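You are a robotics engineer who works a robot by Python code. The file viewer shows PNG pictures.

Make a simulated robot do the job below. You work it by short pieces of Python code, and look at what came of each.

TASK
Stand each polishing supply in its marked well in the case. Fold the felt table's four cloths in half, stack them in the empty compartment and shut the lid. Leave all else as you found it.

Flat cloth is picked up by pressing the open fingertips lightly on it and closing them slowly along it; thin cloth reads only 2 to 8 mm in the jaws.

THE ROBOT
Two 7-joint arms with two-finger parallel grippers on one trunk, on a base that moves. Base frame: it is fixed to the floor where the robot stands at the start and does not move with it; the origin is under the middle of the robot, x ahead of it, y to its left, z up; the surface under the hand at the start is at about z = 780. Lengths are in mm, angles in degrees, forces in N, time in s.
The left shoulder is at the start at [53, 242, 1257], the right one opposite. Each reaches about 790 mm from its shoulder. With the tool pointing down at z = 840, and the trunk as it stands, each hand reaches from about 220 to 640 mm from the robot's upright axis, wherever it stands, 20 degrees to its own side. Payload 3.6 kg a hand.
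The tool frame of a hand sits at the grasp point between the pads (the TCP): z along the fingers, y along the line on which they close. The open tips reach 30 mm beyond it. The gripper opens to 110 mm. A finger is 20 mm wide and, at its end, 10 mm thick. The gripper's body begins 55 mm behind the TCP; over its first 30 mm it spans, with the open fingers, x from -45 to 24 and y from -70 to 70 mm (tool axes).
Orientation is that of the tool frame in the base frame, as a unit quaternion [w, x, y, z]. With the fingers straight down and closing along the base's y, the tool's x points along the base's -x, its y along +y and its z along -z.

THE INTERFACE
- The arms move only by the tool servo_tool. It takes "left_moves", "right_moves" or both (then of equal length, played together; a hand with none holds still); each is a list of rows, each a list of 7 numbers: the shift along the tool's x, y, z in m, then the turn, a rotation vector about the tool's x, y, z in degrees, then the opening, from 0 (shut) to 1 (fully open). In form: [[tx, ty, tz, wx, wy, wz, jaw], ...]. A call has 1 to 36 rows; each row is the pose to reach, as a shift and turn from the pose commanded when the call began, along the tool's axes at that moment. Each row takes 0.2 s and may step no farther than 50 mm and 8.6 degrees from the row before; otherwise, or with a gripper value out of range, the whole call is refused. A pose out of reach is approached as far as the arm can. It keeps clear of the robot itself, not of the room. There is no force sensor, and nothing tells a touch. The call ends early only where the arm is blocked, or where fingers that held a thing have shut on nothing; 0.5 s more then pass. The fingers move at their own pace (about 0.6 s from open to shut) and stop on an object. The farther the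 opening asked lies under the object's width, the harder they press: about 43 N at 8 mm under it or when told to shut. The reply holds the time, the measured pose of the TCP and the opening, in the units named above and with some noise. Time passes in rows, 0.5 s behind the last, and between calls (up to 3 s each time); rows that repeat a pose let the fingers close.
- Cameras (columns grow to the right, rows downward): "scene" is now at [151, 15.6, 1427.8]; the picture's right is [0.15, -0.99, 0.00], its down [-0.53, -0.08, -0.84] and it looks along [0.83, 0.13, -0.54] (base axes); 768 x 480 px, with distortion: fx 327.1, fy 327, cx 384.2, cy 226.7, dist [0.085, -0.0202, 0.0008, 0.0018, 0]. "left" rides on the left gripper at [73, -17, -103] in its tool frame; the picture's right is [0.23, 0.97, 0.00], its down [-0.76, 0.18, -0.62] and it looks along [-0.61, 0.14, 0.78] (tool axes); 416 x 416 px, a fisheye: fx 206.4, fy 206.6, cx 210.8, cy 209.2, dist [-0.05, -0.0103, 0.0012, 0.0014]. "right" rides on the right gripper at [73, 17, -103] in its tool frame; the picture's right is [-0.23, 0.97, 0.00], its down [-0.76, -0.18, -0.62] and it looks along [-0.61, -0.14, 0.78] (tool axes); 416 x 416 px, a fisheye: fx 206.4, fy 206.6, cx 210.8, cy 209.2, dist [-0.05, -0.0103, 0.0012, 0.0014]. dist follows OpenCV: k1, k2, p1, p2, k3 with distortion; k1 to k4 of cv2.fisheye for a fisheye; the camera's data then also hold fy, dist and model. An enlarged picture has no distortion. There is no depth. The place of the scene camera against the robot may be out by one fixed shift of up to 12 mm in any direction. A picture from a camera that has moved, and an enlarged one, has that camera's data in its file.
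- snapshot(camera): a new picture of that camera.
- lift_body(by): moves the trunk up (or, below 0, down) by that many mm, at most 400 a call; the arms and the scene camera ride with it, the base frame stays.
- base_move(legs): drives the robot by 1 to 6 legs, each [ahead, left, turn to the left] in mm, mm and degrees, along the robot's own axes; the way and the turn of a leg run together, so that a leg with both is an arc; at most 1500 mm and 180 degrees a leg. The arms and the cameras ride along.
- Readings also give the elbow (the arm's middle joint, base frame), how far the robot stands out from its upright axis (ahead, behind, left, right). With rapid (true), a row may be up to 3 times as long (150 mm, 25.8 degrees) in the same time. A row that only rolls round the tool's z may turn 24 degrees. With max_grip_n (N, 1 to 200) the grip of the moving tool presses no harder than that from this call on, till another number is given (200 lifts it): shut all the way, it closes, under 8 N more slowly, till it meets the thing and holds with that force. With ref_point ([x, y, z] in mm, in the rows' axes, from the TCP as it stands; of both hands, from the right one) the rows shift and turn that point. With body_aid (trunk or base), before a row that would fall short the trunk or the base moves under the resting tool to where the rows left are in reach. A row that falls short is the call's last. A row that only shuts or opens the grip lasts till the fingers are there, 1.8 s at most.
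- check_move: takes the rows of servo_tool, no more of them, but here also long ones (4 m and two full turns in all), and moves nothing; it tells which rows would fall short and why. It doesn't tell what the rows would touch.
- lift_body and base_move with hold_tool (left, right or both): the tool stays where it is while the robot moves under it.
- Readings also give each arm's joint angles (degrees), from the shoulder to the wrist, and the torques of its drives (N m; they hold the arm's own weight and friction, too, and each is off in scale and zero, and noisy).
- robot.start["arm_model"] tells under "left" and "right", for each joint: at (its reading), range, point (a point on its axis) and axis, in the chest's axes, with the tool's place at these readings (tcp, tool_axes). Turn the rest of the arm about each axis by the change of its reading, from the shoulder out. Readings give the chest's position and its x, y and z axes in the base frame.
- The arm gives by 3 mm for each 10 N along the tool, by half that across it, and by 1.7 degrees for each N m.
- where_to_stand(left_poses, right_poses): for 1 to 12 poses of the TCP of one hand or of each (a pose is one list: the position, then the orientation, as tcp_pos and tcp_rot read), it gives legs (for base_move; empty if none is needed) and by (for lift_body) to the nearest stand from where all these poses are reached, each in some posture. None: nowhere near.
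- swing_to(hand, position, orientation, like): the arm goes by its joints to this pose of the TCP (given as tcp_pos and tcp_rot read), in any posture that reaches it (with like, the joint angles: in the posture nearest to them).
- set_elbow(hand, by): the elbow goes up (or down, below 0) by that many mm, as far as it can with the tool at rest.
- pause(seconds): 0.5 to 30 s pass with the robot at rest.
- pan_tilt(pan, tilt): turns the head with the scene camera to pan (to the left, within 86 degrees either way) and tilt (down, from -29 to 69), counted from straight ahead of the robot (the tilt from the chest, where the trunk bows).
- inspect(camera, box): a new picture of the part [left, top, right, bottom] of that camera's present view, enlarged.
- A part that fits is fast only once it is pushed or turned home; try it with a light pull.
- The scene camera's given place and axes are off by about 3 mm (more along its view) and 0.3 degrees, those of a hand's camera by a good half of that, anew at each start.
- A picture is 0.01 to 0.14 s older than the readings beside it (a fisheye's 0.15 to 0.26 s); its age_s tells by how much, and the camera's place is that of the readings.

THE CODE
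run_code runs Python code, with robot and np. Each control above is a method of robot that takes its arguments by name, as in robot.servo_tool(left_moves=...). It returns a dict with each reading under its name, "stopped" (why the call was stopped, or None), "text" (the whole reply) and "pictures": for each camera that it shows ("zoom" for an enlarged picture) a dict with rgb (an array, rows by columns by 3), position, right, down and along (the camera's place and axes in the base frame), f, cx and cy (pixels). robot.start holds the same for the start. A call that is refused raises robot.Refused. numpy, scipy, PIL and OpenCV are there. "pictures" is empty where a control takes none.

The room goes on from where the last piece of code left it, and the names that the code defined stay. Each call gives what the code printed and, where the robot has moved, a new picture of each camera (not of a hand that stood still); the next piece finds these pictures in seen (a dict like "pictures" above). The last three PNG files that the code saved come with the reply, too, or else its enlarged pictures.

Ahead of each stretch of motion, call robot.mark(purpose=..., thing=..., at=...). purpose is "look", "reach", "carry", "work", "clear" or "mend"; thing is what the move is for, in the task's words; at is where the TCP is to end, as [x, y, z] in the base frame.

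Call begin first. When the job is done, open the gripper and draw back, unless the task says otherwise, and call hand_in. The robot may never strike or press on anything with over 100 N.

Request:
begin()

```text
The code runs in /workdir/runs/start0.
clock: 0.0
left_tcp_pos: [450.2, 390.4, 1110.4]
left_tcp_rot: [-0.002, -0.005, 1.0, 0.002]
left_finger_gap: 110.0
left_joint angles: [79.2, 66.2, -61.4, 101.2, 135.0, -132.8, 82.3]
left_joint torques: [11.0, 2.86, 6.73, 0.14, -0.07, 0.02, -0.06]
left_elbow: [199.9, 517.0, 1229.0]
right_tcp_pos: [456.9, -58.6, 1207.4]
right_tcp_rot: [-0.004, 0.002, 1.0, 0.001]
right_finger_gap: 110.0
right_joint angles: [124.7, 18.6, -103.9, 89.8, -94.9, 105.1, -145.9]
right_joint torques: [15.03, -0.16, 6.73, -3.04, -0.03, -0.04, -0.03]
right_elbow: [321.1, -313.9, 1400.1]
trunk travel left (down, up): [-372.0, 391.0]
robot x, y, heading: [0.3, -3.5, -0.1]
stands out: [510.0, 270.0, 590.0, 380.0]
chest position: [33.3, 0.1, 1258.4]
chest axes: [[0.9958, 0.0, -0.0913], [0.0, 1.0, -0.0002], [0.0913, 0.0002, 0.9958]]
head pan, tilt: [8.9, 32.7]
at 0 s; pictures: scene, right, left
```

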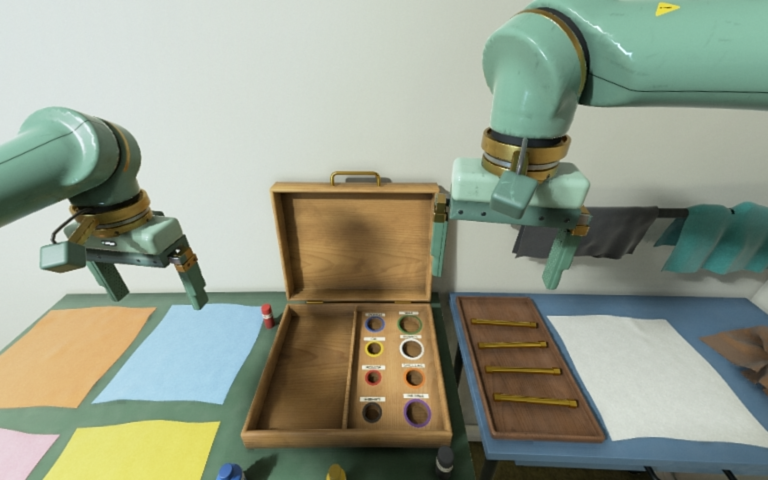

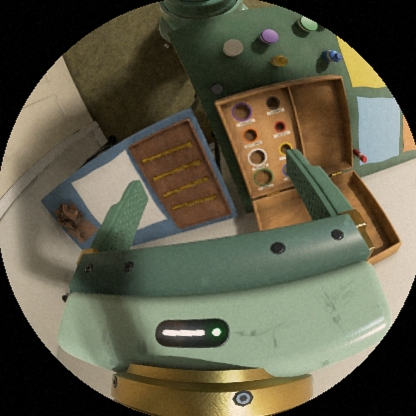

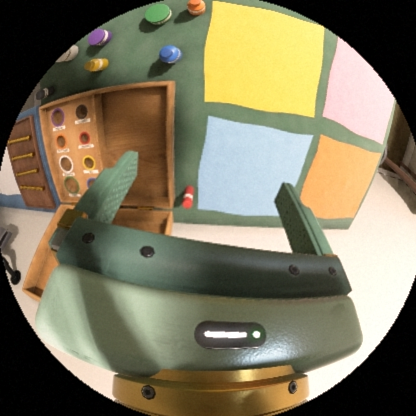

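```python
import json, os
from PIL import Image
print({k:(v if k not in ('pictures','text') else '...') for k,v in robot.start.items()})
for k,p in robot.start['pictures'].items():
    print(k,{a:b for a,b in p.items() if a!='rgb'})
r=robot.inspect(camera='scene',box=[340,300,460,440])
z=r['pictures']['zoom']; print({a:b for a,b in z.items() if a!='rgb'}, z['rgb'].shape)
```

```text
{'stopped': None, 'text': '...', 'clock': 0.0, 'left_tcp_pos': [450.2, 390.4, 1110.4], 'left_tcp_rot': [-0.002, -0.005, 1.0, 0.002], 'left_finger_gap': 110.0, 'left_joint angles': [79.2, 66.2, -61.4, 101.2, 135.0, -132.8, 82.3], 'left_joint torques': [11.0, 2.86, 6.73, 0.14, -0.07, 0.02, -0.06], 'left_elbow': [199.9, 517.0, 1229.0], 'right_tcp_pos': [456.9, -58.6, 1207.4], 'right_tcp_rot': [-0.004, 0.002, 1.0, 0.001], 'right_finger_gap': 110.0, 'right_joint angles': [124.7, 18.6, -103.9, 89.8, -94.9, 105.1, -145.9], 'right_joint torques': [15.03, -0.16, 6.73, -3.04, -0.03, -0.04, -0.03], 'right_elbow': [321.1, -313.9, 1400.1], 'trunk travel left (down, up)': [-372.0, 391.0], 'robot x, y, heading': [0.3, -3.5, -0.1], 'stands out': [510.0, 270.0, 590.0, 380.0], 'chest position': [33.3, 0.1, 1258.4], 'chest axes': [[0.9958, 0.0, -0.0913], [0.0, 1.0, -0.0002], [0.0913, 0.0002, 0.9958]], 'head pan, tilt': [8.9, 32.7], 'pictures': '...', 'arm_model': {'left': {'at': [79.24, 66.18, -61.44, 101.2, 135.05, -132.77, 82.34], 'range': [[-66.0, 170.0], [-23.0, 147.0], [-147.0, 147.0], [2.0, 144.0], [-164.0, 164.0], [-164.0, 164.0], [-172.0, 172.0]], 'point': [[19.4, 173.5, 0.2], [19.4, 241.5, 0.3], [56.5, 327.1, -6.8], [168.8, 516.6, -13.8], [257.4, 492.3, 16.1], [411.1, 389.3, 80.4], [416.0, 389.5, 25.7]], 'axis': [[0.0, -1.0, -0.0002], [0.1862, -0.0001, 0.9825], [-0.3968, -0.9148, 0.075], [0.2661, -0.1929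, -0.9444], [-0.7847, 0.5257, -0.3285], [-0.8981, -0.1257, 0.4215], [-0.089, -0.0032, 0.996]], 'slides': [False, False, False, False, False, False, False], 'tcp': [428.0, 390.0, -108.8], 'tool_axes': [[-0.996, -0.0101, -0.0891], [-0.0104, 0.9999, 0.0023], [0.089, 0.0032, -0.996]]}, 'right': {'at': [124.65, 18.61, -103.91, 89.84, -94.9, 105.14, -145.91], 'range': [[-66.0, 170.0], [-23.0, 147.0], [-147.0, 147.0], [2.0, 144.0], [-164.0, 164.0], [-164.0, 164.0], [-172.0, 172.0]], 'point': [[19.4, -173.9, 0.2], [19.4, -241.9, 0.2], [92.3, -271.8, 50.7], [273.9, -314.7, 167.8], [332.9, -239.3, 181.7], [410.0, -59.4, 177.8], [414.6, -59.3, 123.0]], 'axis': [[0.0, -1.0, -0.0002], [0.569, 0.0001, -0.8223], [0.7793, -0.3192, 0.5392], [-0.4893, 0.2276, 0.8419], [0.3936, 0.9191, -0.0198], [-0.4384, 0.7204, -0.5374], [0.0837, 0.0018, -0.9965]], 'slides': [False, False, False, False, False, False, False], 'tcp': [425.9, -59.0, -11.5], 'tool_axes': [[-0.9965, 0.0049, -0.0837], [0.0047, 1.0, 0.0022], [0.0837, 0.0018, -0.9965]]}}}
scene {'position': array([ 151. ,   15.6, 1427.8]), 'right': array([ 1.543e-01, -9.880e-01,  1.000e-04]), 'down': array([-0.5348, -0.0836, -0.8408]), 'along': array([ 0.8307,  0.1297, -0.5413]), 'f': 327.1, 'cx': 384.2, 'cy': 226.7, 'fy': 327.0, 'dist': array([ 0.085 , -0.0202,  0.0008,  0.0018,  0.    ]), 'model': 'radial', 'age_s': 0.045}
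right {'position': array([ 384.9,  -41.4, 1311.1]), 'right': array([2.312e-01, 9.729e-01, 7.000e-04]), 'down': array([ 0.766 , -0.1825,  0.6164]), 'along': array([ 0.5998, -0.142 , -0.7874]), 'f': 206.4, 'cx': 210.8, 'cy': 209.2, 'fy': 206.6, 'dist': array([-0.05  , -0.0103,  0.0012,  0.0014]), 'model': 'fisheye', 'age_s': 0.24}
left {'position': array([ 377.8,  373.1, 1213.8]), 'right': array([-0.2378,  0.9713,  0.0048]), 'down': array([0.7616, 0.1834, 0.6216]), 'along': array([ 0.603 ,  0.1514, -0.7833]), 'f': 206.4, 'cx': 210.8, 'cy': 209.2, 'fy': 206.6, 'dist': array([-0.05  , -0.0103,  0.0012,  0.0014]), 'model': 'fisheye', 'age_s': 0.238}
{'position': array([ 151. ,   15.6, 1427.8]), 'right': array([ 1.543e-01, -9.880e-01,  1.000e-04]), 'down': array([-0.5348, -0.0836, -0.8408]), 'along': array([ 0.8307,  0.1297, -0.5413]), 'f': 1171.3, 'cx': 328.3, 'cy': -260.0, 'age_s': 0.045} (480, 768, 3)
at 0 s; pictures: 002_zoom.png
```

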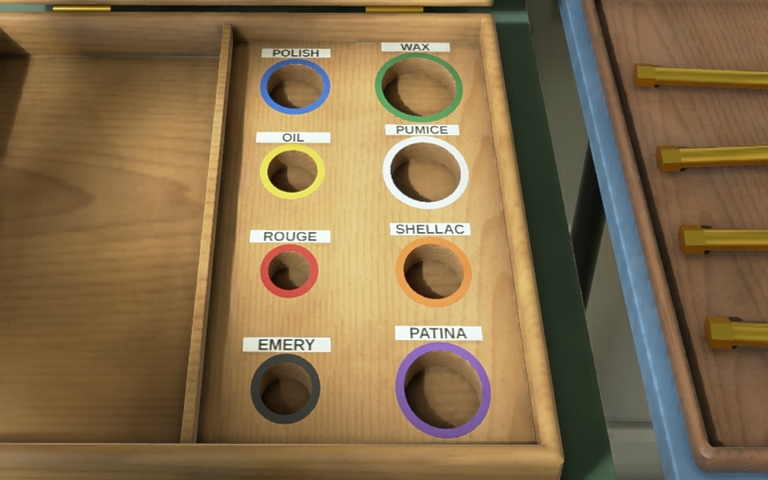

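```python
import cv2
from scipy.spatial.transform import Rotation as Rot
def cam_ray(p,u,v):
    f=p['f']; fy=p.get('fy',f)
    K=np.array([[f,0,p['cx']],[0,fy,p['cy']],[0,0,1.]])
    pt=np.array([[[u,v]]],float)
    m=p.get('model')
    if m=='fisheye':
        x,y=cv2.fisheye.undistortPoints(pt,K,np.array(p['dist'],float))[0,0]
    elif m=='radial':
        x,y=cv2.undistortPointsIter(pt,K,np.array(p['dist'],float),None,None,(3,100,1e-9))[0,0]
    else:
        x=(u-p['cx'])/f; y=(v-p['cy'])/fy
    d=x*np.array(p['right'])+y*np.array(p['down'])+np.array(p['along'])
    return np.array(p['position'],float), d/np.linalg.norm(d)
def hit(p,u,v,z):
    o,d=cam_ray(p,u,v); return o+d*(z-o[2])/d[2]
def proj(p,P):
    P=np.atleast_2d(np.array(P,float))-np.array(p['position'])
    c=np.stack([P@np.array(p['right']),P@np.array(p['down']),P@np.array(p['along'])],1)
    f=p['f']; fy=p.get('fy',f)
    m=p.get('model')
    if m=='fisheye':
        r=np.hypot(c[:,0],c[:,1]); th=np.arctan2(r,c[:,2]); k=p['dist']
        thd=th*(1+k[0]*th**2+k[1]*th**4+k[2]*th**6+k[3]*th**8)
        s=thd/np.maximum(r,1e-9); x=c[:,0]*s; y=c[:,1]*s
    else:
        x=c[:,0]/c[:,2]; y=c[:,1]/c[:,2]
        if m=='radial':
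            k1,k2,p1,p2,k3=p['dist']; r2=x*x+y*y
            g=1+k1*r2+k2*r2**2+k3*r2**3
            x,y=x*g+2*p1*x*y+p2*(r2+2*x*x), y*g+p1*(r2+2*y*y)+2*p2*x*y
    return np.stack([f*x+p['cx'],fy*y+p['cy']],1)
def tri(obs):
    A=np.zeros((3,3)); b=np.zeros(3); rays=[]
    for p,u,v in obs:
        o,d=cam_ray(p,u,v); M=np.eye(3)-np.outer(d,d); A+=M; b+=M@o; rays.append((o,d))
    X=np.linalg.solve(A,b)
    return X,[round(float(np.linalg.norm(np.cross(X-o,d))),1) for o,d in rays]
def ortho(p,x0,x1,y0,y1,z,s=1.0,grid=50):
    # top view: up = +x, left = +y
    xs=np.arange(x1,x0,-1/s); ys=np.arange(y1,y0,-1/s)
    X,Y=np.meshgrid(xs,ys,indexing='ij')
    P=np.stack([X.ravel(),Y.ravel(),np.full(X.size,z)],1)
    uv=proj(p,P).astype(np.float32)
    back=((P-np.array(p['position']))@np.array(p['along']))<=0
    uv[back]=-10
    im=cv2.remap(np.ascontiguousarray(p['rgb']),uv[:,0].reshape(X.shape),uv[:,1].reshape(X.shape),cv2.INTER_CUBIC)
    if grid:
        ov=im.copy()
        for x in np.arange(np.ceil(x0/grid)*grid,x1,grid):
            r=int(round((x1-x)*s)); cv2.line(ov,(0,r),(im.shape[1],r),(255,255,255),1)
        for y in np.arange(np.ceil(y0/grid)*grid,y1,grid):
            c=int(round((y1-y)*s)); cv2.line(ov,(c,0),(c,im.shape[0]),(255,255,255),1)
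        im=cv2.addWeighted(im,0.72,ov,0.28,0)
        for x in np.arange(np.ceil(x0/grid)*grid,x1,grid):
            cv2.putText(im,str(int(x)),(2,int(round((x1-x)*s))-2),0,0.38,(255,0,255),1)
        for y in np.arange(np.ceil(y0/grid)*grid,y1,grid):
            cv2.putText(im,str(int(y)),(int(round((y1-y)*s))+2,11),0,0.38,(255,0,255),1)
    return im
def save(im,name): Image.fromarray(im).save(name)
S0=robot.start['pictures']; Zwell=z
robot.mark(purpose='look',thing='polishing supplies and cloths',at=robot.start['left_tcp_pos'])
r=robot.pan_tilt(pan=20,tilt=58)
print(r['text'])
```

```text
clock: 1.3
left_tcp_pos: [450.2, 390.4, 1110.4]
left_tcp_rot: [-0.002, -0.005, 1.0, 0.002]
left_finger_gap: 110.0
left_joint angles: [79.2, 66.2, -61.4, 101.2, 135.0, -132.8, 82.3]
left_joint torques: [10.91, 2.97, 6.76, 0.21, -0.08, 0.01, -0.04]
left_elbow: [199.9, 517.0, 1229.0]
right_tcp_pos: [456.9, -58.6, 1207.5]
right_tcp_rot: [-0.004, 0.002, 1.0, 0.001]
right_finger_gap: 110.0
right_joint angles: [124.7, 18.6, -103.9, 89.8, -94.9, 105.1, -145.9]
right_joint torques: [15.22, 0.06, 6.55, -2.92, -0.08, -0.05, -0.06]
right_elbow: [321.1, -313.9, 1400.1]
trunk travel left (down, up): [-372.0, 391.0]
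robot x, y, heading: [0.3, -3.5, -0.1]
stands out: [510.0, 270.0, 590.0, 380.0]
chest position: [33.3, 0.1, 1258.4]
chest axes: [[0.9958, 0.0, -0.0913], [0.0, 1.0, -0.0002], [0.0913, 0.0002, 0.9958]]
head pan, tilt: [20.0, 57.9]
at 1 s; pictures: scene
```

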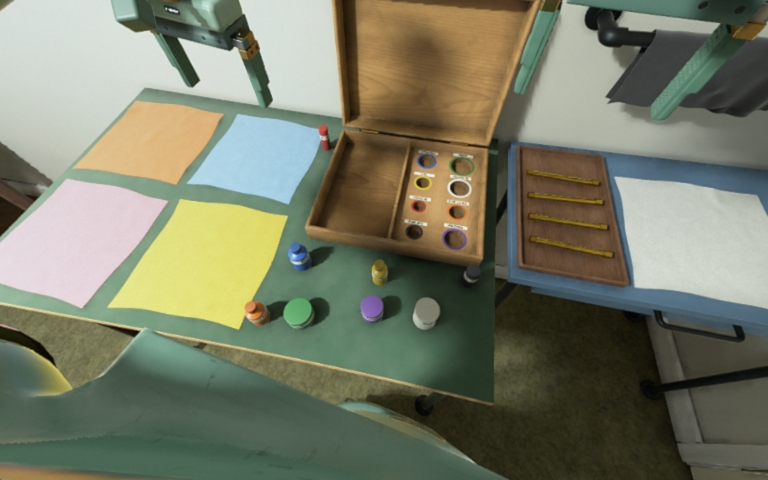

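```python
S1=seen['scene']
print({a:b for a,b in S1.items() if a!='rgb'})
save(ortho(S1,100,900,-200,1050,780,s=1.1),'top.png')
Za=robot.inspect(camera='scene',box=[230,230,400,340])['pictures']['zoom']
Zb=robot.inspect(camera='scene',box=[350,235,510,340])['pictures']['zoom']
save(Za['rgb'],'za.png'); save(Zb['rgb'],'zb.png')
```

```text
{'position': array([ 123.7,   26. , 1388.8]), 'right': array([ 0.3415, -0.9399,  0.    ]), 'down': array([-0.7967, -0.2895, -0.5306]), 'along': array([ 0.4987,  0.1812, -0.8476]), 'f': 327.1, 'cx': 384.2, 'cy': 226.7, 'fy': 327.0, 'dist': array([ 0.085 , -0.0202,  0.0008,  0.0018,  0.    ]), 'model': 'radial', 'age_s': 0.031}
at 1 s; pictures: top.png, za.png, zb.png
```

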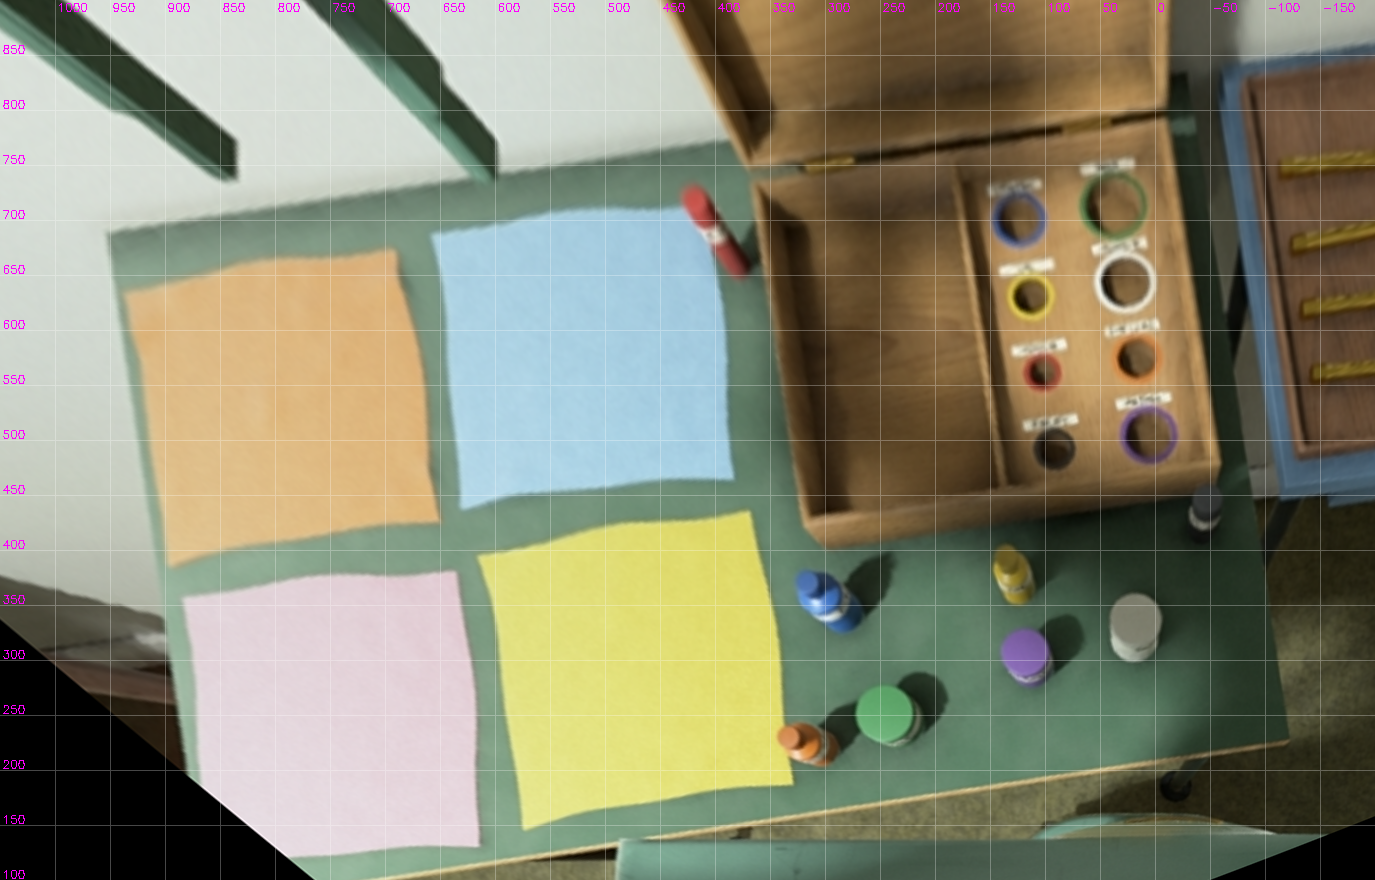

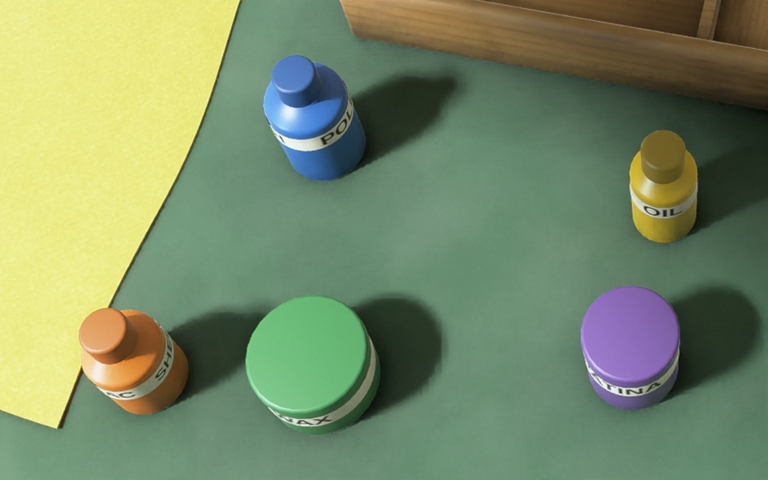

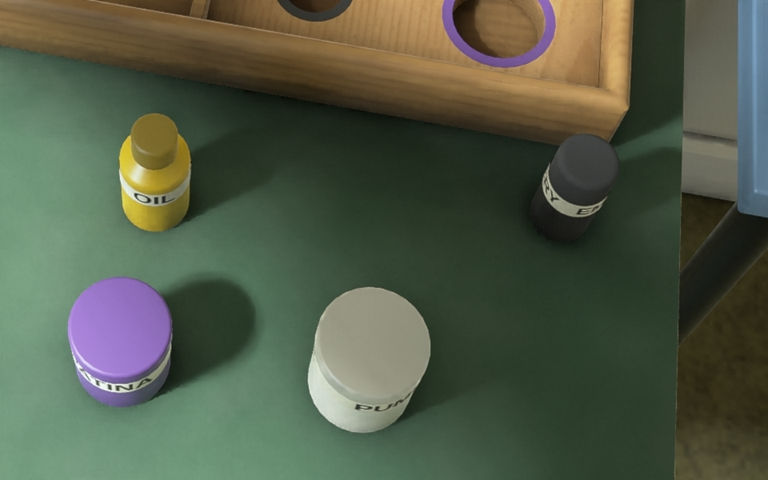

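```python
Zc=robot.inspect(camera='scene',box=[290,105,410,185])['pictures']['zoom']
Zd=robot.inspect(camera='scene',box=[290,110,510,275])['pictures']['zoom']
Ze=robot.inspect(camera='scene',box=[390,135,500,260])['pictures']['zoom']
```

```text
at 1 s; pictures: 007_zoom.png, 008_zoom.png, 009_zoom.png
```

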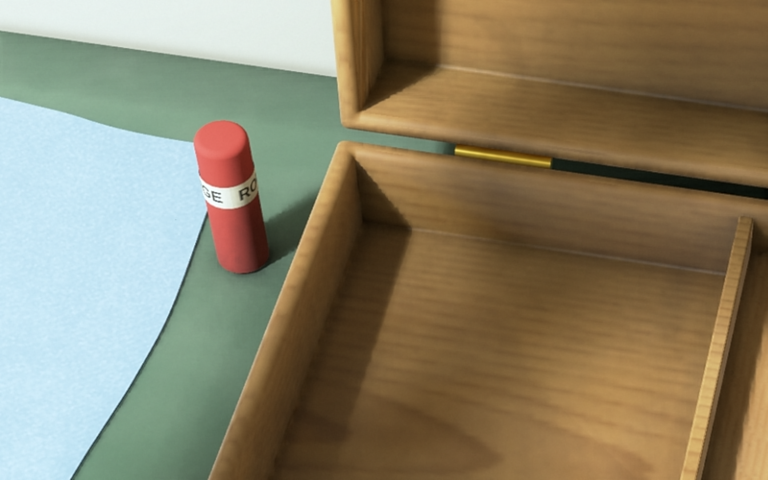

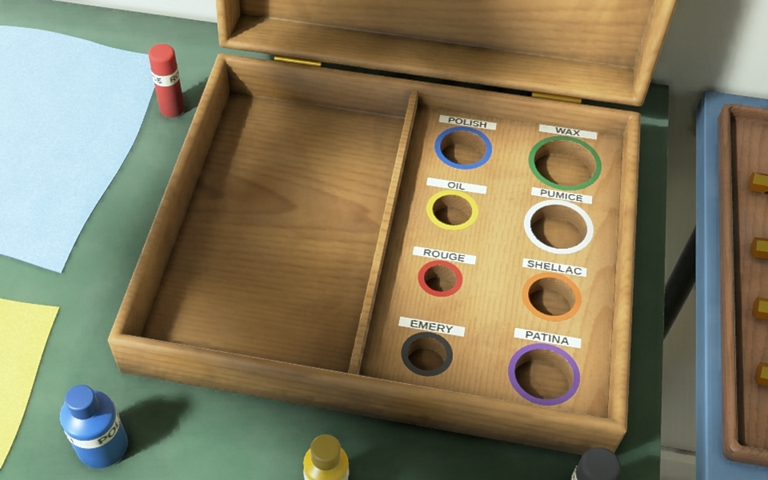

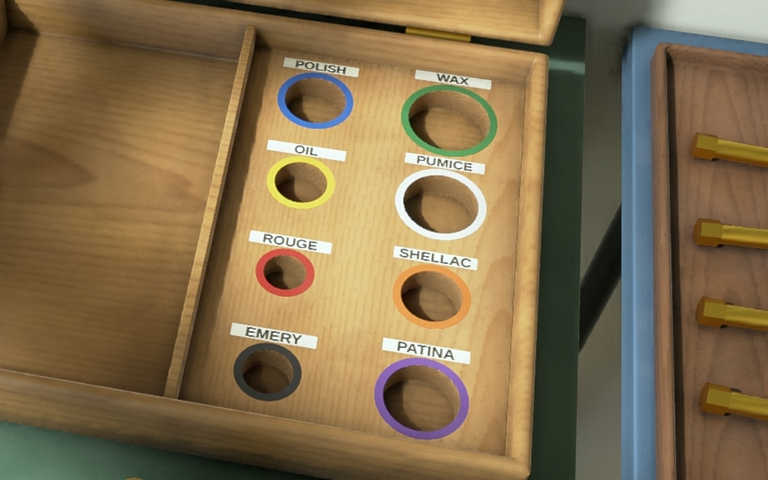

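```python
La=robot.inspect(camera='left',box=[30,0,220,140])['pictures']['zoom']
Ra=robot.inspect(camera='right',box=[200,10,350,130])['pictures']['zoom']
Rb=robot.inspect(camera='right',box=[210,70,370,220])['pictures']['zoom']
print(La['rgb'].shape)
```

```text
(416, 416, 3)
at 1 s; pictures: 010_zoom.png, 011_zoom.png, 012_zoom.png
```

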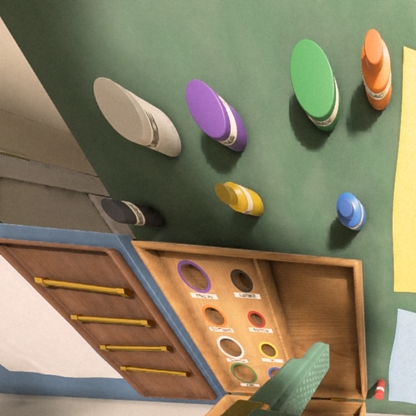

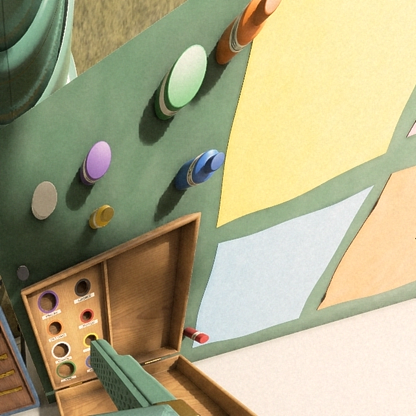

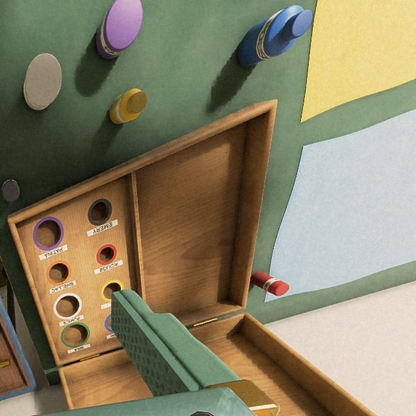

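```python
T={
'polish':[(Za,294,73),(La,344,208),(Rb,302,23)],
'shellac':[(Za,103,329),(La,374,48)],
'wax':[(Za,306,353),(La,312,78),(Ra,187,76)],
'patina':[(Za,630,332),(La,207,108),(Ra,98,160)],
'oil':[(Za,662,150),(La,224,192),(Rb,137,103)],
'pumice':[(Zb,373,338),(La,122,111),(Rb,43,81)],
'emery':[(Zb,586,163),(La,116,210),(Rb,10,189)],
'rouge':[(Zc,221,137),(Rb,282,289),(La,379,398)],
'w_patina':[(Ze,421.5,398.5),(La,194,276),(Rb,48,233)],
'w_emery':[(Ze,267,372),(La,242,281),(Rb,100,211.5)],
'w_shellac':[(Ze,431.5,297),(La,215,317),(Rb,58,272)],
'w_rouge':[(Ze,285,272.5),(La,257,319),(Rb,106,253)],
'w_pumice':[(Ze,441,204.5),(La,231,347),(Rb,68,306)],
'w_wax':[(Ze,449,120.5),(La,243,373),(Rb,75,335)],
'w_oil':[(Ze,301,182.5),(La,268,350)],
'yellowNE':[(Zd,59,307),(La,394,291),(Rb,301,123)],
'blueSE':[(Zd,61,272),(La,397,309),(Rb,304,143)],
'caseFL':[(Zd,109,337),(La,362,260),(Rb,277,99)],
'caseFR':[(Zd,627,425),(La,132,241),(Rb,8,217)],
}
for k,o in T.items():
    X,e=tri(o); print(k,X.round(1),e, '| pairs',[tri([o[0],b])[0].round(0) for b in o[1:]], tri(o[1:])[0].round(0) if len(o)>2 else '')
```

```text
polish [347.3 288.4 847.6] [5.3, 2.4, 5.0] | pairs [array([348., 287., 839.]), array([345., 286., 851.])] [349. 290. 854.]
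shellac [221.5 307.9 830.5] [0.6, 0.6] | pairs [array([221., 308., 831.])] 
wax [246.7 238.4 813.2] [5.2, 1.8, 5.2] | pairs [array([246., 236., 805.]), array([246., 237., 817.])] [249. 241. 819.]
patina [298.  116.1 817.5] [4.3, 2.6, 4.4] | pairs [array([299., 113., 811.]), array([296., 115., 823.])] [299. 119. 822.]
oil [369.9 127.9 839. ] [4.0, 2.4, 3.7] | pairs [array([371., 125., 833.]), array([368., 127., 842.])] [371. 130. 843.]
pumice [324.6  21.9 823.9] [3.9, 3.7, 4.3] | pairs [array([326.,  18., 818.]), array([322.,  22., 828.])] [326.  25. 828.]
emery [423.3 -39.3 825.4] [3.9, 6.0, 5.6] | pairs [array([428., -45., 819.]), array([417., -39., 835.])] [424. -36. 829.]
rouge [670.7 389.6 833.5] [5.9, 4.1, 4.9] | pairs [array([658., 378., 846.]), array([686., 393., 818.])] [669. 391. 838.]
w_patina [498.1   9.4 793.8] [4.6, 4.9, 4.8] | pairs [array([503.,   4., 787.]), array([492.,   9., 801.])] [498.  13. 799.]
w_emery [485.9  93.9 794. ] [5.1, 4.6, 4.9] | pairs [array([491.,  89., 786.]), array([480.,  92., 802.])] [486.  97. 799.]
w_shellac [568.5  19.6 790.7] [4.8, 7.0, 5.6] | pairs [array([576.,  15., 783.]), array([559.,  19., 801.])] [568.  23. 796.]
w_rouge [554.  104.3 792. ] [4.7, 4.7, 5.0] | pairs [array([561., 100., 783.]), array([545., 101., 805.])] [553. 107. 796.]
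w_pumice [636.7  30.9 790.2] [5.4, 4.5, 4.9] | pairs [array([644.,  25., 782.]), array([626.,  30., 802.])] [635.  35. 795.]
w_wax [704.9  40.6 790.9] [4.7, 5.0, 4.2] | pairs [array([712.,  36., 784.]), array([694.,  39., 801.])] [703.  44. 796.]
w_oil [630.2 110.7 783.9] [2.6, 2.6] | pairs [array([630., 111., 784.])] 
yellowNE [440.9 376.9 774.9] [5.8, 0.8, 5.1] | pairs [array([443., 377., 763.]), array([439., 373., 780.])] [441. 378. 782.]
blueSE [469.2 390.  776.9] [5.2, 3.2, 4.4] | pairs [array([475., 392., 763.]), array([464., 382., 787.])] [469. 391. 783.]
caseFL [406.1 310.4 812.1] [6.9, 4.1, 3.6] | pairs [array([408., 310., 804.]), array([404., 300., 826.])] [405. 314. 813.]
caseFR [460.7 -50.  816.4] [5.1, 6.1, 7.6] | pairs [array([468., -57., 808.]), array([450., -49., 838.])] [460. -46. 818.]
at 1 s; pictures: none, as the robot has not moved
```

```python
from scipy.optimize import least_squares
def adj(p,dt,dr):
    q=dict(p); R=Rot.from_rotvec(dr).as_matrix()
    q['position']=np.array(p['position'])+dt
    for k in('right','down','along'): q[k]=R@np.array(p[k])
    return q
def which(p):
    pos=np.array(p['position'])
    return 0 if pos[0]<200 else (1 if pos[1]>200 else 2)
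keys=[k for k in T if k!='rouge']
def res(x,verbose=False):
    out=[]
    for k in keys:
        o=[(adj(p,x[which(p)*6:which(p)*6+3],np.radians(x[which(p)*6+3:which(p)*6+6])),u,v) for p,u,v in T[k]]
        X,e=tri(o)
        if verbose: print(k,X.round(1),e)
        for p,u,v in o:
            oo,d=cam_ray(p,u,v); out+=list(np.cross(X-oo,d)/1.2)
    sig=np.array([7,7,7,.3,.3,.3, 2.5,2.5,2.5,.3,.3,.3, 2.5,2.5,2.5,.3,.3,.3])
    return np.concatenate([out,x/sig])
sol=least_squares(res,np.zeros(18)); print(sol.x.reshape(3,6).round(2)); _=res(sol.x,True)
```

```text
[[ 0.52  4.46  1.1   0.31 -0.17  0.06]
 [-1.17 -1.32 -0.9  -0.14  0.18 -0.62]
 [ 1.1   0.75  0.76 -0.04 -0.04  0.48]]
polish [345.9 289.  854.6] [1.5, 1.4, 0.8]
shellac [222.6 310.1 842.5] [0.5, 0.5]
wax [246.4 240.  819. ] [0.6, 0.4, 0.6]
patina [297.2 118.9 823.4] [0.3, 0.5, 0.6]
oil [368.2 130.5 845.5] [0.9, 0.9, 1.4]
pumice [323.5  25.5 829.7] [0.7, 0.7, 0.9]
emery [420.8 -34.8 832.7] [0.5, 0.8, 1.0]
w_patina [494.   13.6 803. ] [0.5, 0.3, 0.5]
w_emery [482.1  96.8 803.1] [0.8, 0.6, 0.5]
w_shellac [562.7  23.8 801.2] [0.8, 1.9, 1.1]
w_rouge [548.5 107.1 802.2] [0.5, 0.4, 0.8]
w_pumice [628.7  35.  802. ] [0.8, 0.7, 1.2]
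w_wax [694.6  44.6 803.8] [0.4, 0.4, 0.7]
w_oil [615.4 117.  803.6] [0.2, 0.2]
yellowNE [437.6 375.  785.8] [1.0, 0.8, 1.7]
blueSE [465.2 387.5 788.5] [0.5, 2.0, 1.6]
caseFL [403.7 310.2 820.9] [4.0, 4.5, 0.7]
caseFR [457.4 -45.1 824.5] [2.9, 1.7, 3.0]
at 1 s; pictures: none, as the robot has not moved
```

```python
def quat_of(R):
    q=Rot.from_matrix(R).as_quat(); return [q[3],q[0],q[1],q[2]]
def R_of(q): return Rot.from_quat([q[1],q[2],q[3],q[0]]).as_matrix()
R0=np.diag([-1.,1,-1])
def Rd(yaw,tilt=0,roll=0):
    # fingers down, closing along y turned by yaw; tilt>0: fingers point ahead (away from camera side)
    return Rot.from_euler('z',yaw,degrees=True).as_matrix()@Rot.from_euler('x',roll,degrees=True).as_matrix()@Rot.from_euler('y',-tilt,degrees=True).as_matrix()@R0
def pose(p,R): return [float(a) for a in p]+[float(a) for a in quat_of(R)]
print(Rd(0,20)[:,2])
for nm,L,Rr in [
 ('wax L',[pose([695,45,845],Rd(8.7))],None),
 ('wax R',None,[pose([695,45,845],Rd(8.7))]),
 ('polish L',[pose([682,127,845],Rd(8.7))],None),
 ('rouge L',[pose([670,390,845],Rd(8.7))],None),
 ('shellac L',[pose([222,310,845],Rd(8.7))],None),
 ('all L',[pose([222,310,845],Rd(8.7)),pose([670,390,845],Rd(8.7)),pose([682,127,845],Rd(8.7)),pose([695,45,845],Rd(8.7)),pose([246,240,835],Rd(8.7))],None),
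 ]:
    kw={}
    if L: kw['left_poses']=L
    if Rr: kw['right_poses']=Rr
    r=robot.where_to_stand(**kw); print(nm,r['text'])
Rc=robot.inspect(camera='right',box=[110,0,290,110])['pictures']['zoom']
```

```text
[ 0.34202014  0.         -0.93969262]
wax L legs: [[0.0, 0.0, -30.0]]
by: -200.0
wax R legs: [[0.0, 75.0, 0.0], [0.0, 0.0, 30.0]]
by: -200.0
polish L legs: [[0.0, 0.0, -30.0]]
by: -200.0
rouge L legs: [[75.0, 150.0, 0.0], [0.0, 0.0, -15.0]]
by: -100.0
shellac L legs: []
by: 0.0
all L legs: [[0.0, 75.0, 0.0], [0.0, 0.0, -60.0]]
by: 0.0
at 1 s; pictures: scene, 019_zoom.png
```

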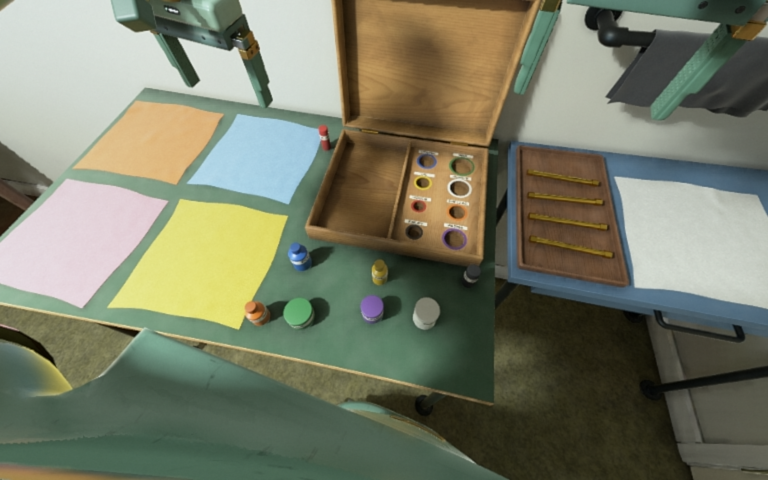

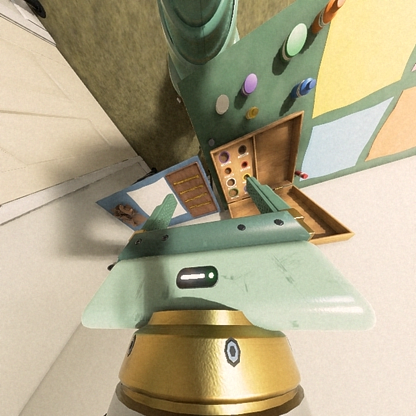

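```python
Rf=robot.snapshot(camera='right')['pictures']['right']
im=cv2.resize(Rf['rgb'][0:130,110:300],None,fx=5,fy=5,interpolation=cv2.INTER_CUBIC)
im=(255*(im/255.)**0.6).astype(np.uint8); save(im,'rbody.png')
Zf=robot.inspect(camera='scene',box=[300,340,540,480])['pictures']['zoom']
save((255*(Zf['rgb']/255.)**0.6).astype(np.uint8),'zf.png')
Zg=robot.inspect(camera='scene',box=[0,270,240,400])['pictures']['zoom']
save((255*(Zg['rgb']/255.)**0.6).astype(np.uint8),'zg.png')
print(hit(S1,425,405,30), hit(S1,494,403,785), hit(S1,0,303,785))
```

```text
[263.66051455 -78.24500186  30.        ] [ 227.49317905 -121.81737374  785.        ] [ 92.80427356 747.89923733 785.        ]
at 1 s; pictures: rbody.png, zf.png, zg.png
```

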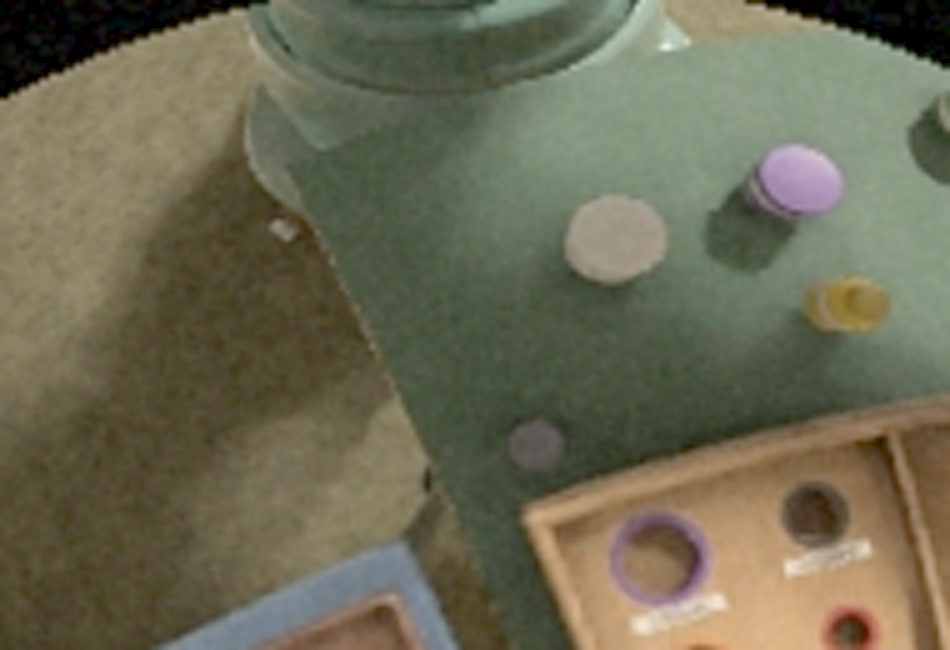

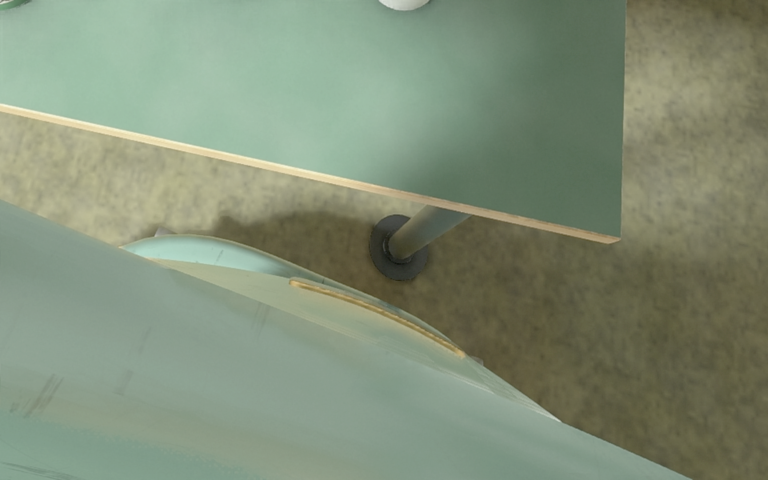

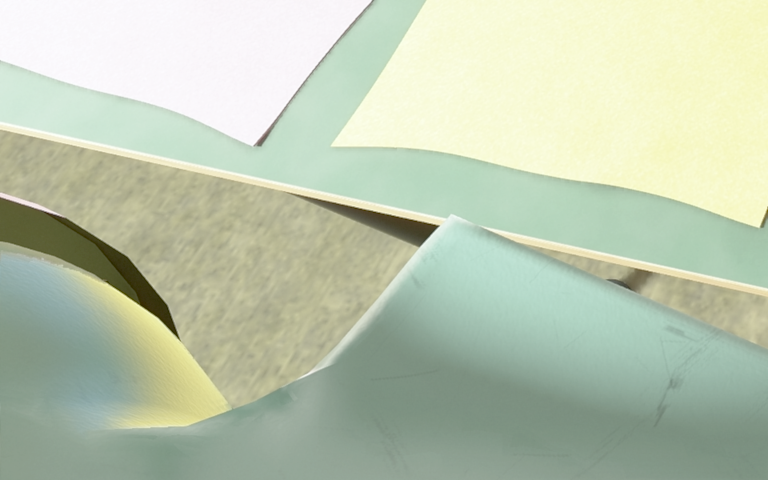

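```python
from scipy.spatial.transform import Slerp
ST={'last':robot.start}
CMD={}
def sync(r,hands=('left','right')):
    for h in hands:
        j=CMD[h][2] if h in CMD else 1.0
        CMD[h]=[np.array(r[h+'_tcp_pos'],float),R_of(r[h+'_tcp_rot']),j]
sync(robot.start)
def row_of(h,p,R,j):
    p0,Rc_,_=CMD[h]
    return [float(a) for a in list(Rc_.T@(np.array(p)-p0)/1000)+list(Rot.from_matrix(Rc_.T@R).as_rotvec(degrees=True))]+[float(np.clip(j,0,1))]
def chk(h,poses):
    rows=[row_of(h,p,R,1) for p,R in poses]
    t=robot.check_move(**{h+'_moves':rows})['text']; return t
for tilt in (0,15,25):
    for h,yaw in(('left',0),('left',-15),('right',15)):
        print(h,yaw,tilt,chk(h,[([695,45,845],Rd(yaw,tilt))]))
for z_ in (50,200,350):
    print(z_,[hit(Zf,u,v,z_).round(0)[:2] for u,v in[(130,245),(200,237),(260,250),(330,280),(420,320),(480,365),(560,420)]])
    print(z_,[hit(Rf,110+u/5,v/5,z_).round(0)[:2] for u,v in[(255,90),(245,140),(270,190),(300,215),(283,230),(680,40)]])
```

```text
left 0 0 left hand would fall short: row 1 (row 1: the arm is stretched; short by 136.0 mm and 0.0 degrees; the last pose is in reach with the trunk moved by -350.0 mm; with body_aid the robot looks for a place from which the rows are in reach)
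left -15 0 left hand would fall short: row 1 (row 1: the arm is stretched; short by 136.0 mm and 4.0 degrees; the last pose is in reach with the trunk moved by -350.0 mm; with body_aid the robot looks for a place from which the rows are in reach)
right 15 0 right hand would fall short: row 1 (row 1: joint 7 at its end (1 is at the shoulder); short by 205.0 mm and 7.0 degrees; the last pose is in reach with the trunk moved by -350.0 mm; with body_aid the robot looks for a place from which the rows are in reach)
left 0 15 left hand would fall short: row 1 (row 1: the arm is stretched; short by 85.0 mm and 3.0 degrees; the last pose is in reach with the trunk moved by -200.0 mm; with body_aid the robot looks for a place from which the rows are in reach)
left -15 15 left hand would fall short: row 1 (row 1: the arm is stretched; short by 85.0 mm and 3.0 degrees; the last pose is in reach with the trunk moved by -200.0 mm; with body_aid the robot looks for a place from which the rows are in reach)
right 15 15 right hand would fall short: row 1 (row 1: joint 7 at its end (1 is at the shoulder); short by 138.0 mm and 7.0 degrees; the last pose is in reach with the trunk moved by -300.0 mm; with body_aid the robot looks for a place from which the rows are in reach)
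left 0 25 left hand would fall short: row 1 (row 1: the arm is stretched; short by 54.0 mm and 3.0 degrees; the last pose is in reach with the trunk moved by -150.0 mm; with body_aid the robot looks for a place from which the rows are in reach)
left -15 25 left hand would fall short: row 1 (row 1: the arm is stretched; short by 50.0 mm and 3.0 degrees; the last pose is in reach with the trunk moved by -150.0 mm; with body_aid the robot looks for a place from which the rows are in reach)
right 15 25 right hand would fall short: row 1 (row 1: joint 7 at its end (1 is at the shoulder); short by 98.0 mm and 6.0 degrees; the last pose is in reach with the trunk moved by -250.0 mm; with body_aid the robot looks for a place from which the rows are in reach)
50 [array([160., 207.]), array([194., 137.]), array([205.,  70.]), array([204., -12.]), array([ 201., -114.]), array([ 184., -185.]), array([ 165., -274.])]
50 [array([-114., -224.]), array([ -39., -253.]), array([  49., -241.]), array([  99., -216.]), array([ 113., -240.]), array([-67., 280.])]
200 [array([156., 186.]), array([186., 124.]), array([196.,  65.]), array([195.,  -8.]), array([193., -99.]), array([ 177., -161.]), array([ 161., -240.])]
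200 [array([ -55., -202.]), array([  11., -227.]), array([  89., -218.]), array([ 133., -195.]), array([ 145., -217.]), array([-13., 241.])]
350 [array([152., 166.]), array([178., 112.]), array([187.,  60.]), array([186.,  -4.]), array([184., -83.]), array([ 170., -138.]), array([ 156., -207.])]
350 [array([   4., -180.]), array([  62., -202.]), array([ 129., -194.]), array([ 167., -175.]), array([ 178., -193.]), array([ 41., 203.])]
at 1 s; pictures: scene
```

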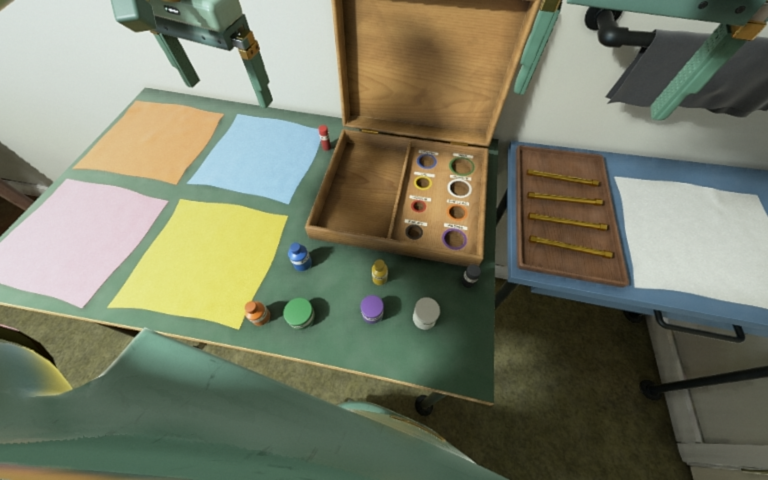

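```python
X0=sol.x.copy()
def sc(p): return adj(p,X0[0:3],np.radians(X0[3:6]))
Zl=robot.inspect(camera='scene',box=[320,0,560,160])['pictures']['zoom']
def ring(p,c,z,r0,r1,n=72):
    # radial colour edges round c on plane z; returns polar image
    a=np.linspace(0,2*np.pi,n,endpoint=False); rr=np.arange(r0,r1,0.2)
    P=np.stack([c[0]+np.outer(np.cos(a),rr),c[1]+np.outer(np.sin(a),rr),np.full((n,len(rr)),z)],-1)
    uv=proj(p,P.reshape(-1,3)).astype(np.float32)
    return a,rr,cv2.remap(np.ascontiguousarray(p['rgb']),uv[:,0].reshape(n,-1),uv[:,1].reshape(n,-1),cv2.INTER_LINEAR).astype(float)
save(ortho(sc(Ze),440,750,-50,170,803,s=3.2,grid=10),'wells.png')
def wid(p,a,b,z): return np.linalg.norm(hit(sc(p),*a,z)-hit(sc(p),*b,z)).round(1)
print('wax lid',wid(Za,(247,362),(367,345),819),'patina',wid(Za,(581,333),(679,331),823),'pumice',wid(Zb,(315,335),(431,342),830),'emery',wid(Zb,(555,158),(618,168),833),'rouge',wid(Zc,(194,141),(248,135),838))
print('polish cap',wid(Za,(272,77),(317,70),854),'body',wid(Za,(264,108),(348,93),832))
print('shellac cap',wid(Za,(79,333),(128,324),842),'body',wid(Za,(82,366),(168,340),822))
print('oil cap',wid(Za,(640,151),(685,149),845),'body',wid(Za,(630,180),(697,178),825))
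```

```text
wax lid 48.1 patina 39.6 pumice 43.8 emery 25.0 rouge 21.9
polish cap 18.9 body 36.4
shellac cap 18.8 body 34.1
oil cap 18.8 body 28.7
at 1 s; pictures: wells.png
```

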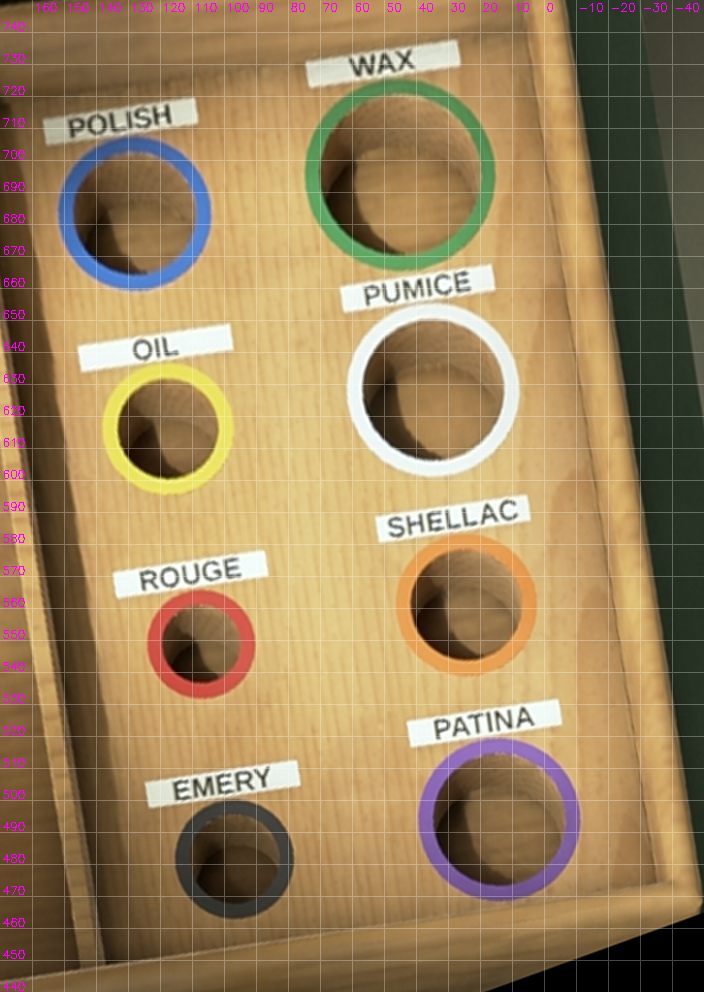

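```python
def ang(Ra,Rb): return np.degrees(np.linalg.norm(Rot.from_matrix(Ra.T@Rb).as_rotvec()))
def plan(tracks,acc=14.,blend=35.,rstep=8.0):
    """tracks: {hand:[(p,R,jaw,step_mm),...]} same count for each hand. returns {hand:[(p,R,j)]} rows"""
    hs=list(tracks); n=len(tracks[hs[0]])
    W={h:[(CMD[h][0],CMD[h][1],CMD[h][2])]+[(np.array(w[0],float),w[1],w[2]) for w in tracks[h]] for h in hs}
    steps=[min(tracks[h][i][3] for h in hs) for i in range(n)]
    L=[max(max(np.linalg.norm(W[h][i+1][0]-W[h][i][0]),ang(W[h][i][1],W[h][i+1][1])*min(steps[i],46)/rstep,1e-3) for h in hs) for i in range(n)]
    S=np.concatenate([[0],np.cumsum(L)])
    def lin(h,s):
        i=min(max(np.searchsorted(S,s,side='right')-1,0),n-1); t=(s-S[i])/L[i]
        a,b=W[h][i],W[h][i+1]
        return a[0]+(b[0]-a[0])*t, a[1]@Rot.from_rotvec(Rot.from_matrix(a[1].T@b[1]).as_rotvec()*t).as_matrix(), a[2]+(b[2]-a[2])*t
    def at(h,s):
        p,R,j=lin(h,s)
        for i in range(1,n):
            d=min(blend,L[i-1]*0.45,L[i]*0.45)
            if abs(s-S[i])<d:
                t=(s-S[i]+d)/(2*d); a=lin(h,S[i]-d)[0]; b=lin(h,S[i]+d)[0]
                p=(1-t)**2*a+2*t*(1-t)*W[h][i][0]+t*t*b
        return p,R,j
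    ss=np.linspace(0,S[-1],max(int(S[-1]*2),20)); ds=ss[1]-ss[0]
    v=np.array([min(steps[min(max(np.searchsorted(S,s,side='right')-1,0),n-1)],46) for s in ss],float)
    v[0]=min(v[0],acc*0.4); v[-1]=min(v[-1],acc*0.3)
    for i in range(1,len(v)): v[i]=min(v[i],np.sqrt(v[i-1]**2+2*acc*ds))
    for i in range(len(v)-2,-1,-1): v[i]=min(v[i],np.sqrt(v[i+1]**2+2*acc*ds))
    t=np.concatenate([[0],np.cumsum(ds/(0.5*(v[1:]+v[:-1])))]); N=max(int(np.ceil(t[-1])),1)
    sk=np.interp(np.arange(1,N+1)*t[-1]/N,t,ss)
    return {h:[at(h,s) for s in sk] for h in hs}
def show(r,hs=('left','right')):
    for h in hs:
        p=np.array(r[h+'_tcp_pos']); 
        print(h,'tcp',p,'err',(p-CMD[h][0]).round(1),round(ang(R_of(r[h+'_tcp_rot']),CMD[h][1]),1),'gap',r[h+'_finger_gap'],'q',r[h+'_joint angles'],'elbow',r[h+'_elbow'])
    print('t',r['clock'],'stopped',r['stopped'],'chest',r['chest position'])
def play(rows,quiet=False,**kw):
    hs=list(rows); N=len(rows[hs[0]]); i=0
    while i<N:
        k=min(36,N-i)
        r=robot.servo_tool(**{h+'_moves':[row_of(h,*x) for x in rows[h][i:i+k]] for h in hs},**kw)
        ST['last']=r
        if r['stopped']:
            print('STOPPED',r['text']); 
            for h in hs: CMD[h][2]=rows[h][i+k-1][2]
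            sync(r,hs); return r
        for h in hs: CMD[h]=list(rows[h][i+k-1])
        i+=k
    if not quiet: show(r,hs)
    return r
def go(h,wps,acc=14.,blend=35.,**kw): return play(plan({h:wps},acc,blend),**kw)
def chkrows(rows):
    kw={}
    for h in rows:
        x=rows[h]; idx=np.unique(np.linspace(0,len(x)-1,min(36,len(x))).round().astype(int))
        kw[h+'_moves']=[row_of(h,*x[i]) for i in idx]
    return robot.check_move(**kw)['text']
def J(mm): return mm/110.
for yaw in (8.7,-10,-30):
    print(yaw,chk('right',[([421,-35,900],Rd(yaw)),([421,-35,839],Rd(yaw)),([421,-35,900],Rd(yaw)),([481,100,900],Rd(yaw)),([481,100,843],Rd(yaw)),([481,100,900],Rd(yaw)),([297,119,900],Rd(yaw)),([297,119,838],Rd(yaw)),([297,119,900],Rd(yaw)),([494,14,900],Rd(yaw)),([494,14,840],Rd(yaw))]))
```

```text
8.7 every row is in reach
-10 every row is in reach
-30 every row is in reach
at 1 s; pictures: scene
```

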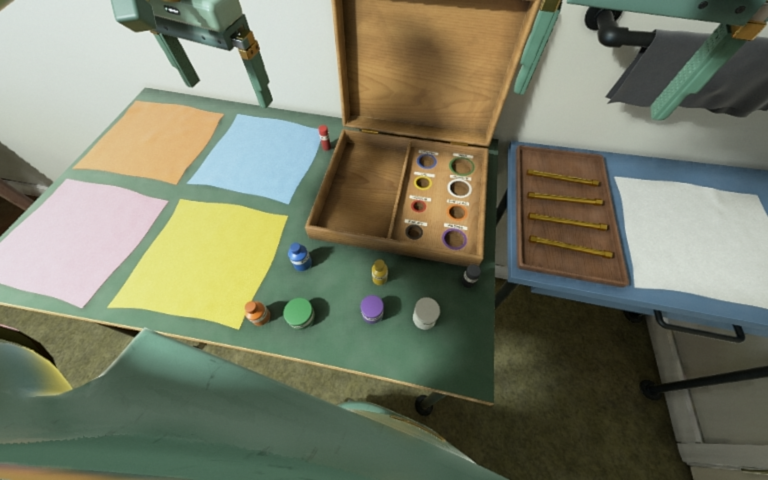

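```python
robot.mark(purpose='reach',thing='emery',at=[421,-35,839])
r=go('right',[([421,-35,895],Rd(8.7),J(50),46)])
A1=robot.snapshot(camera='right')['pictures']['right']
save(cv2.resize(A1['rgb'],None,fx=2,fy=2,interpolation=cv2.INTER_CUBIC),'a1.png')
```

```text
right tcp [420.9 -35.  894.6] err [-0.1  0.  -0.4] 0.2 gap 49.1 q [91.2, 12.3, -117.3, 93.0, -116.3, 73.3, -126.2] elbow [361.0, -282.8, 1221.8]
t 3.8 stopped None chest [33.3, 0.0, 1258.5]
at 4 s; pictures: scene, right, a1.png
```

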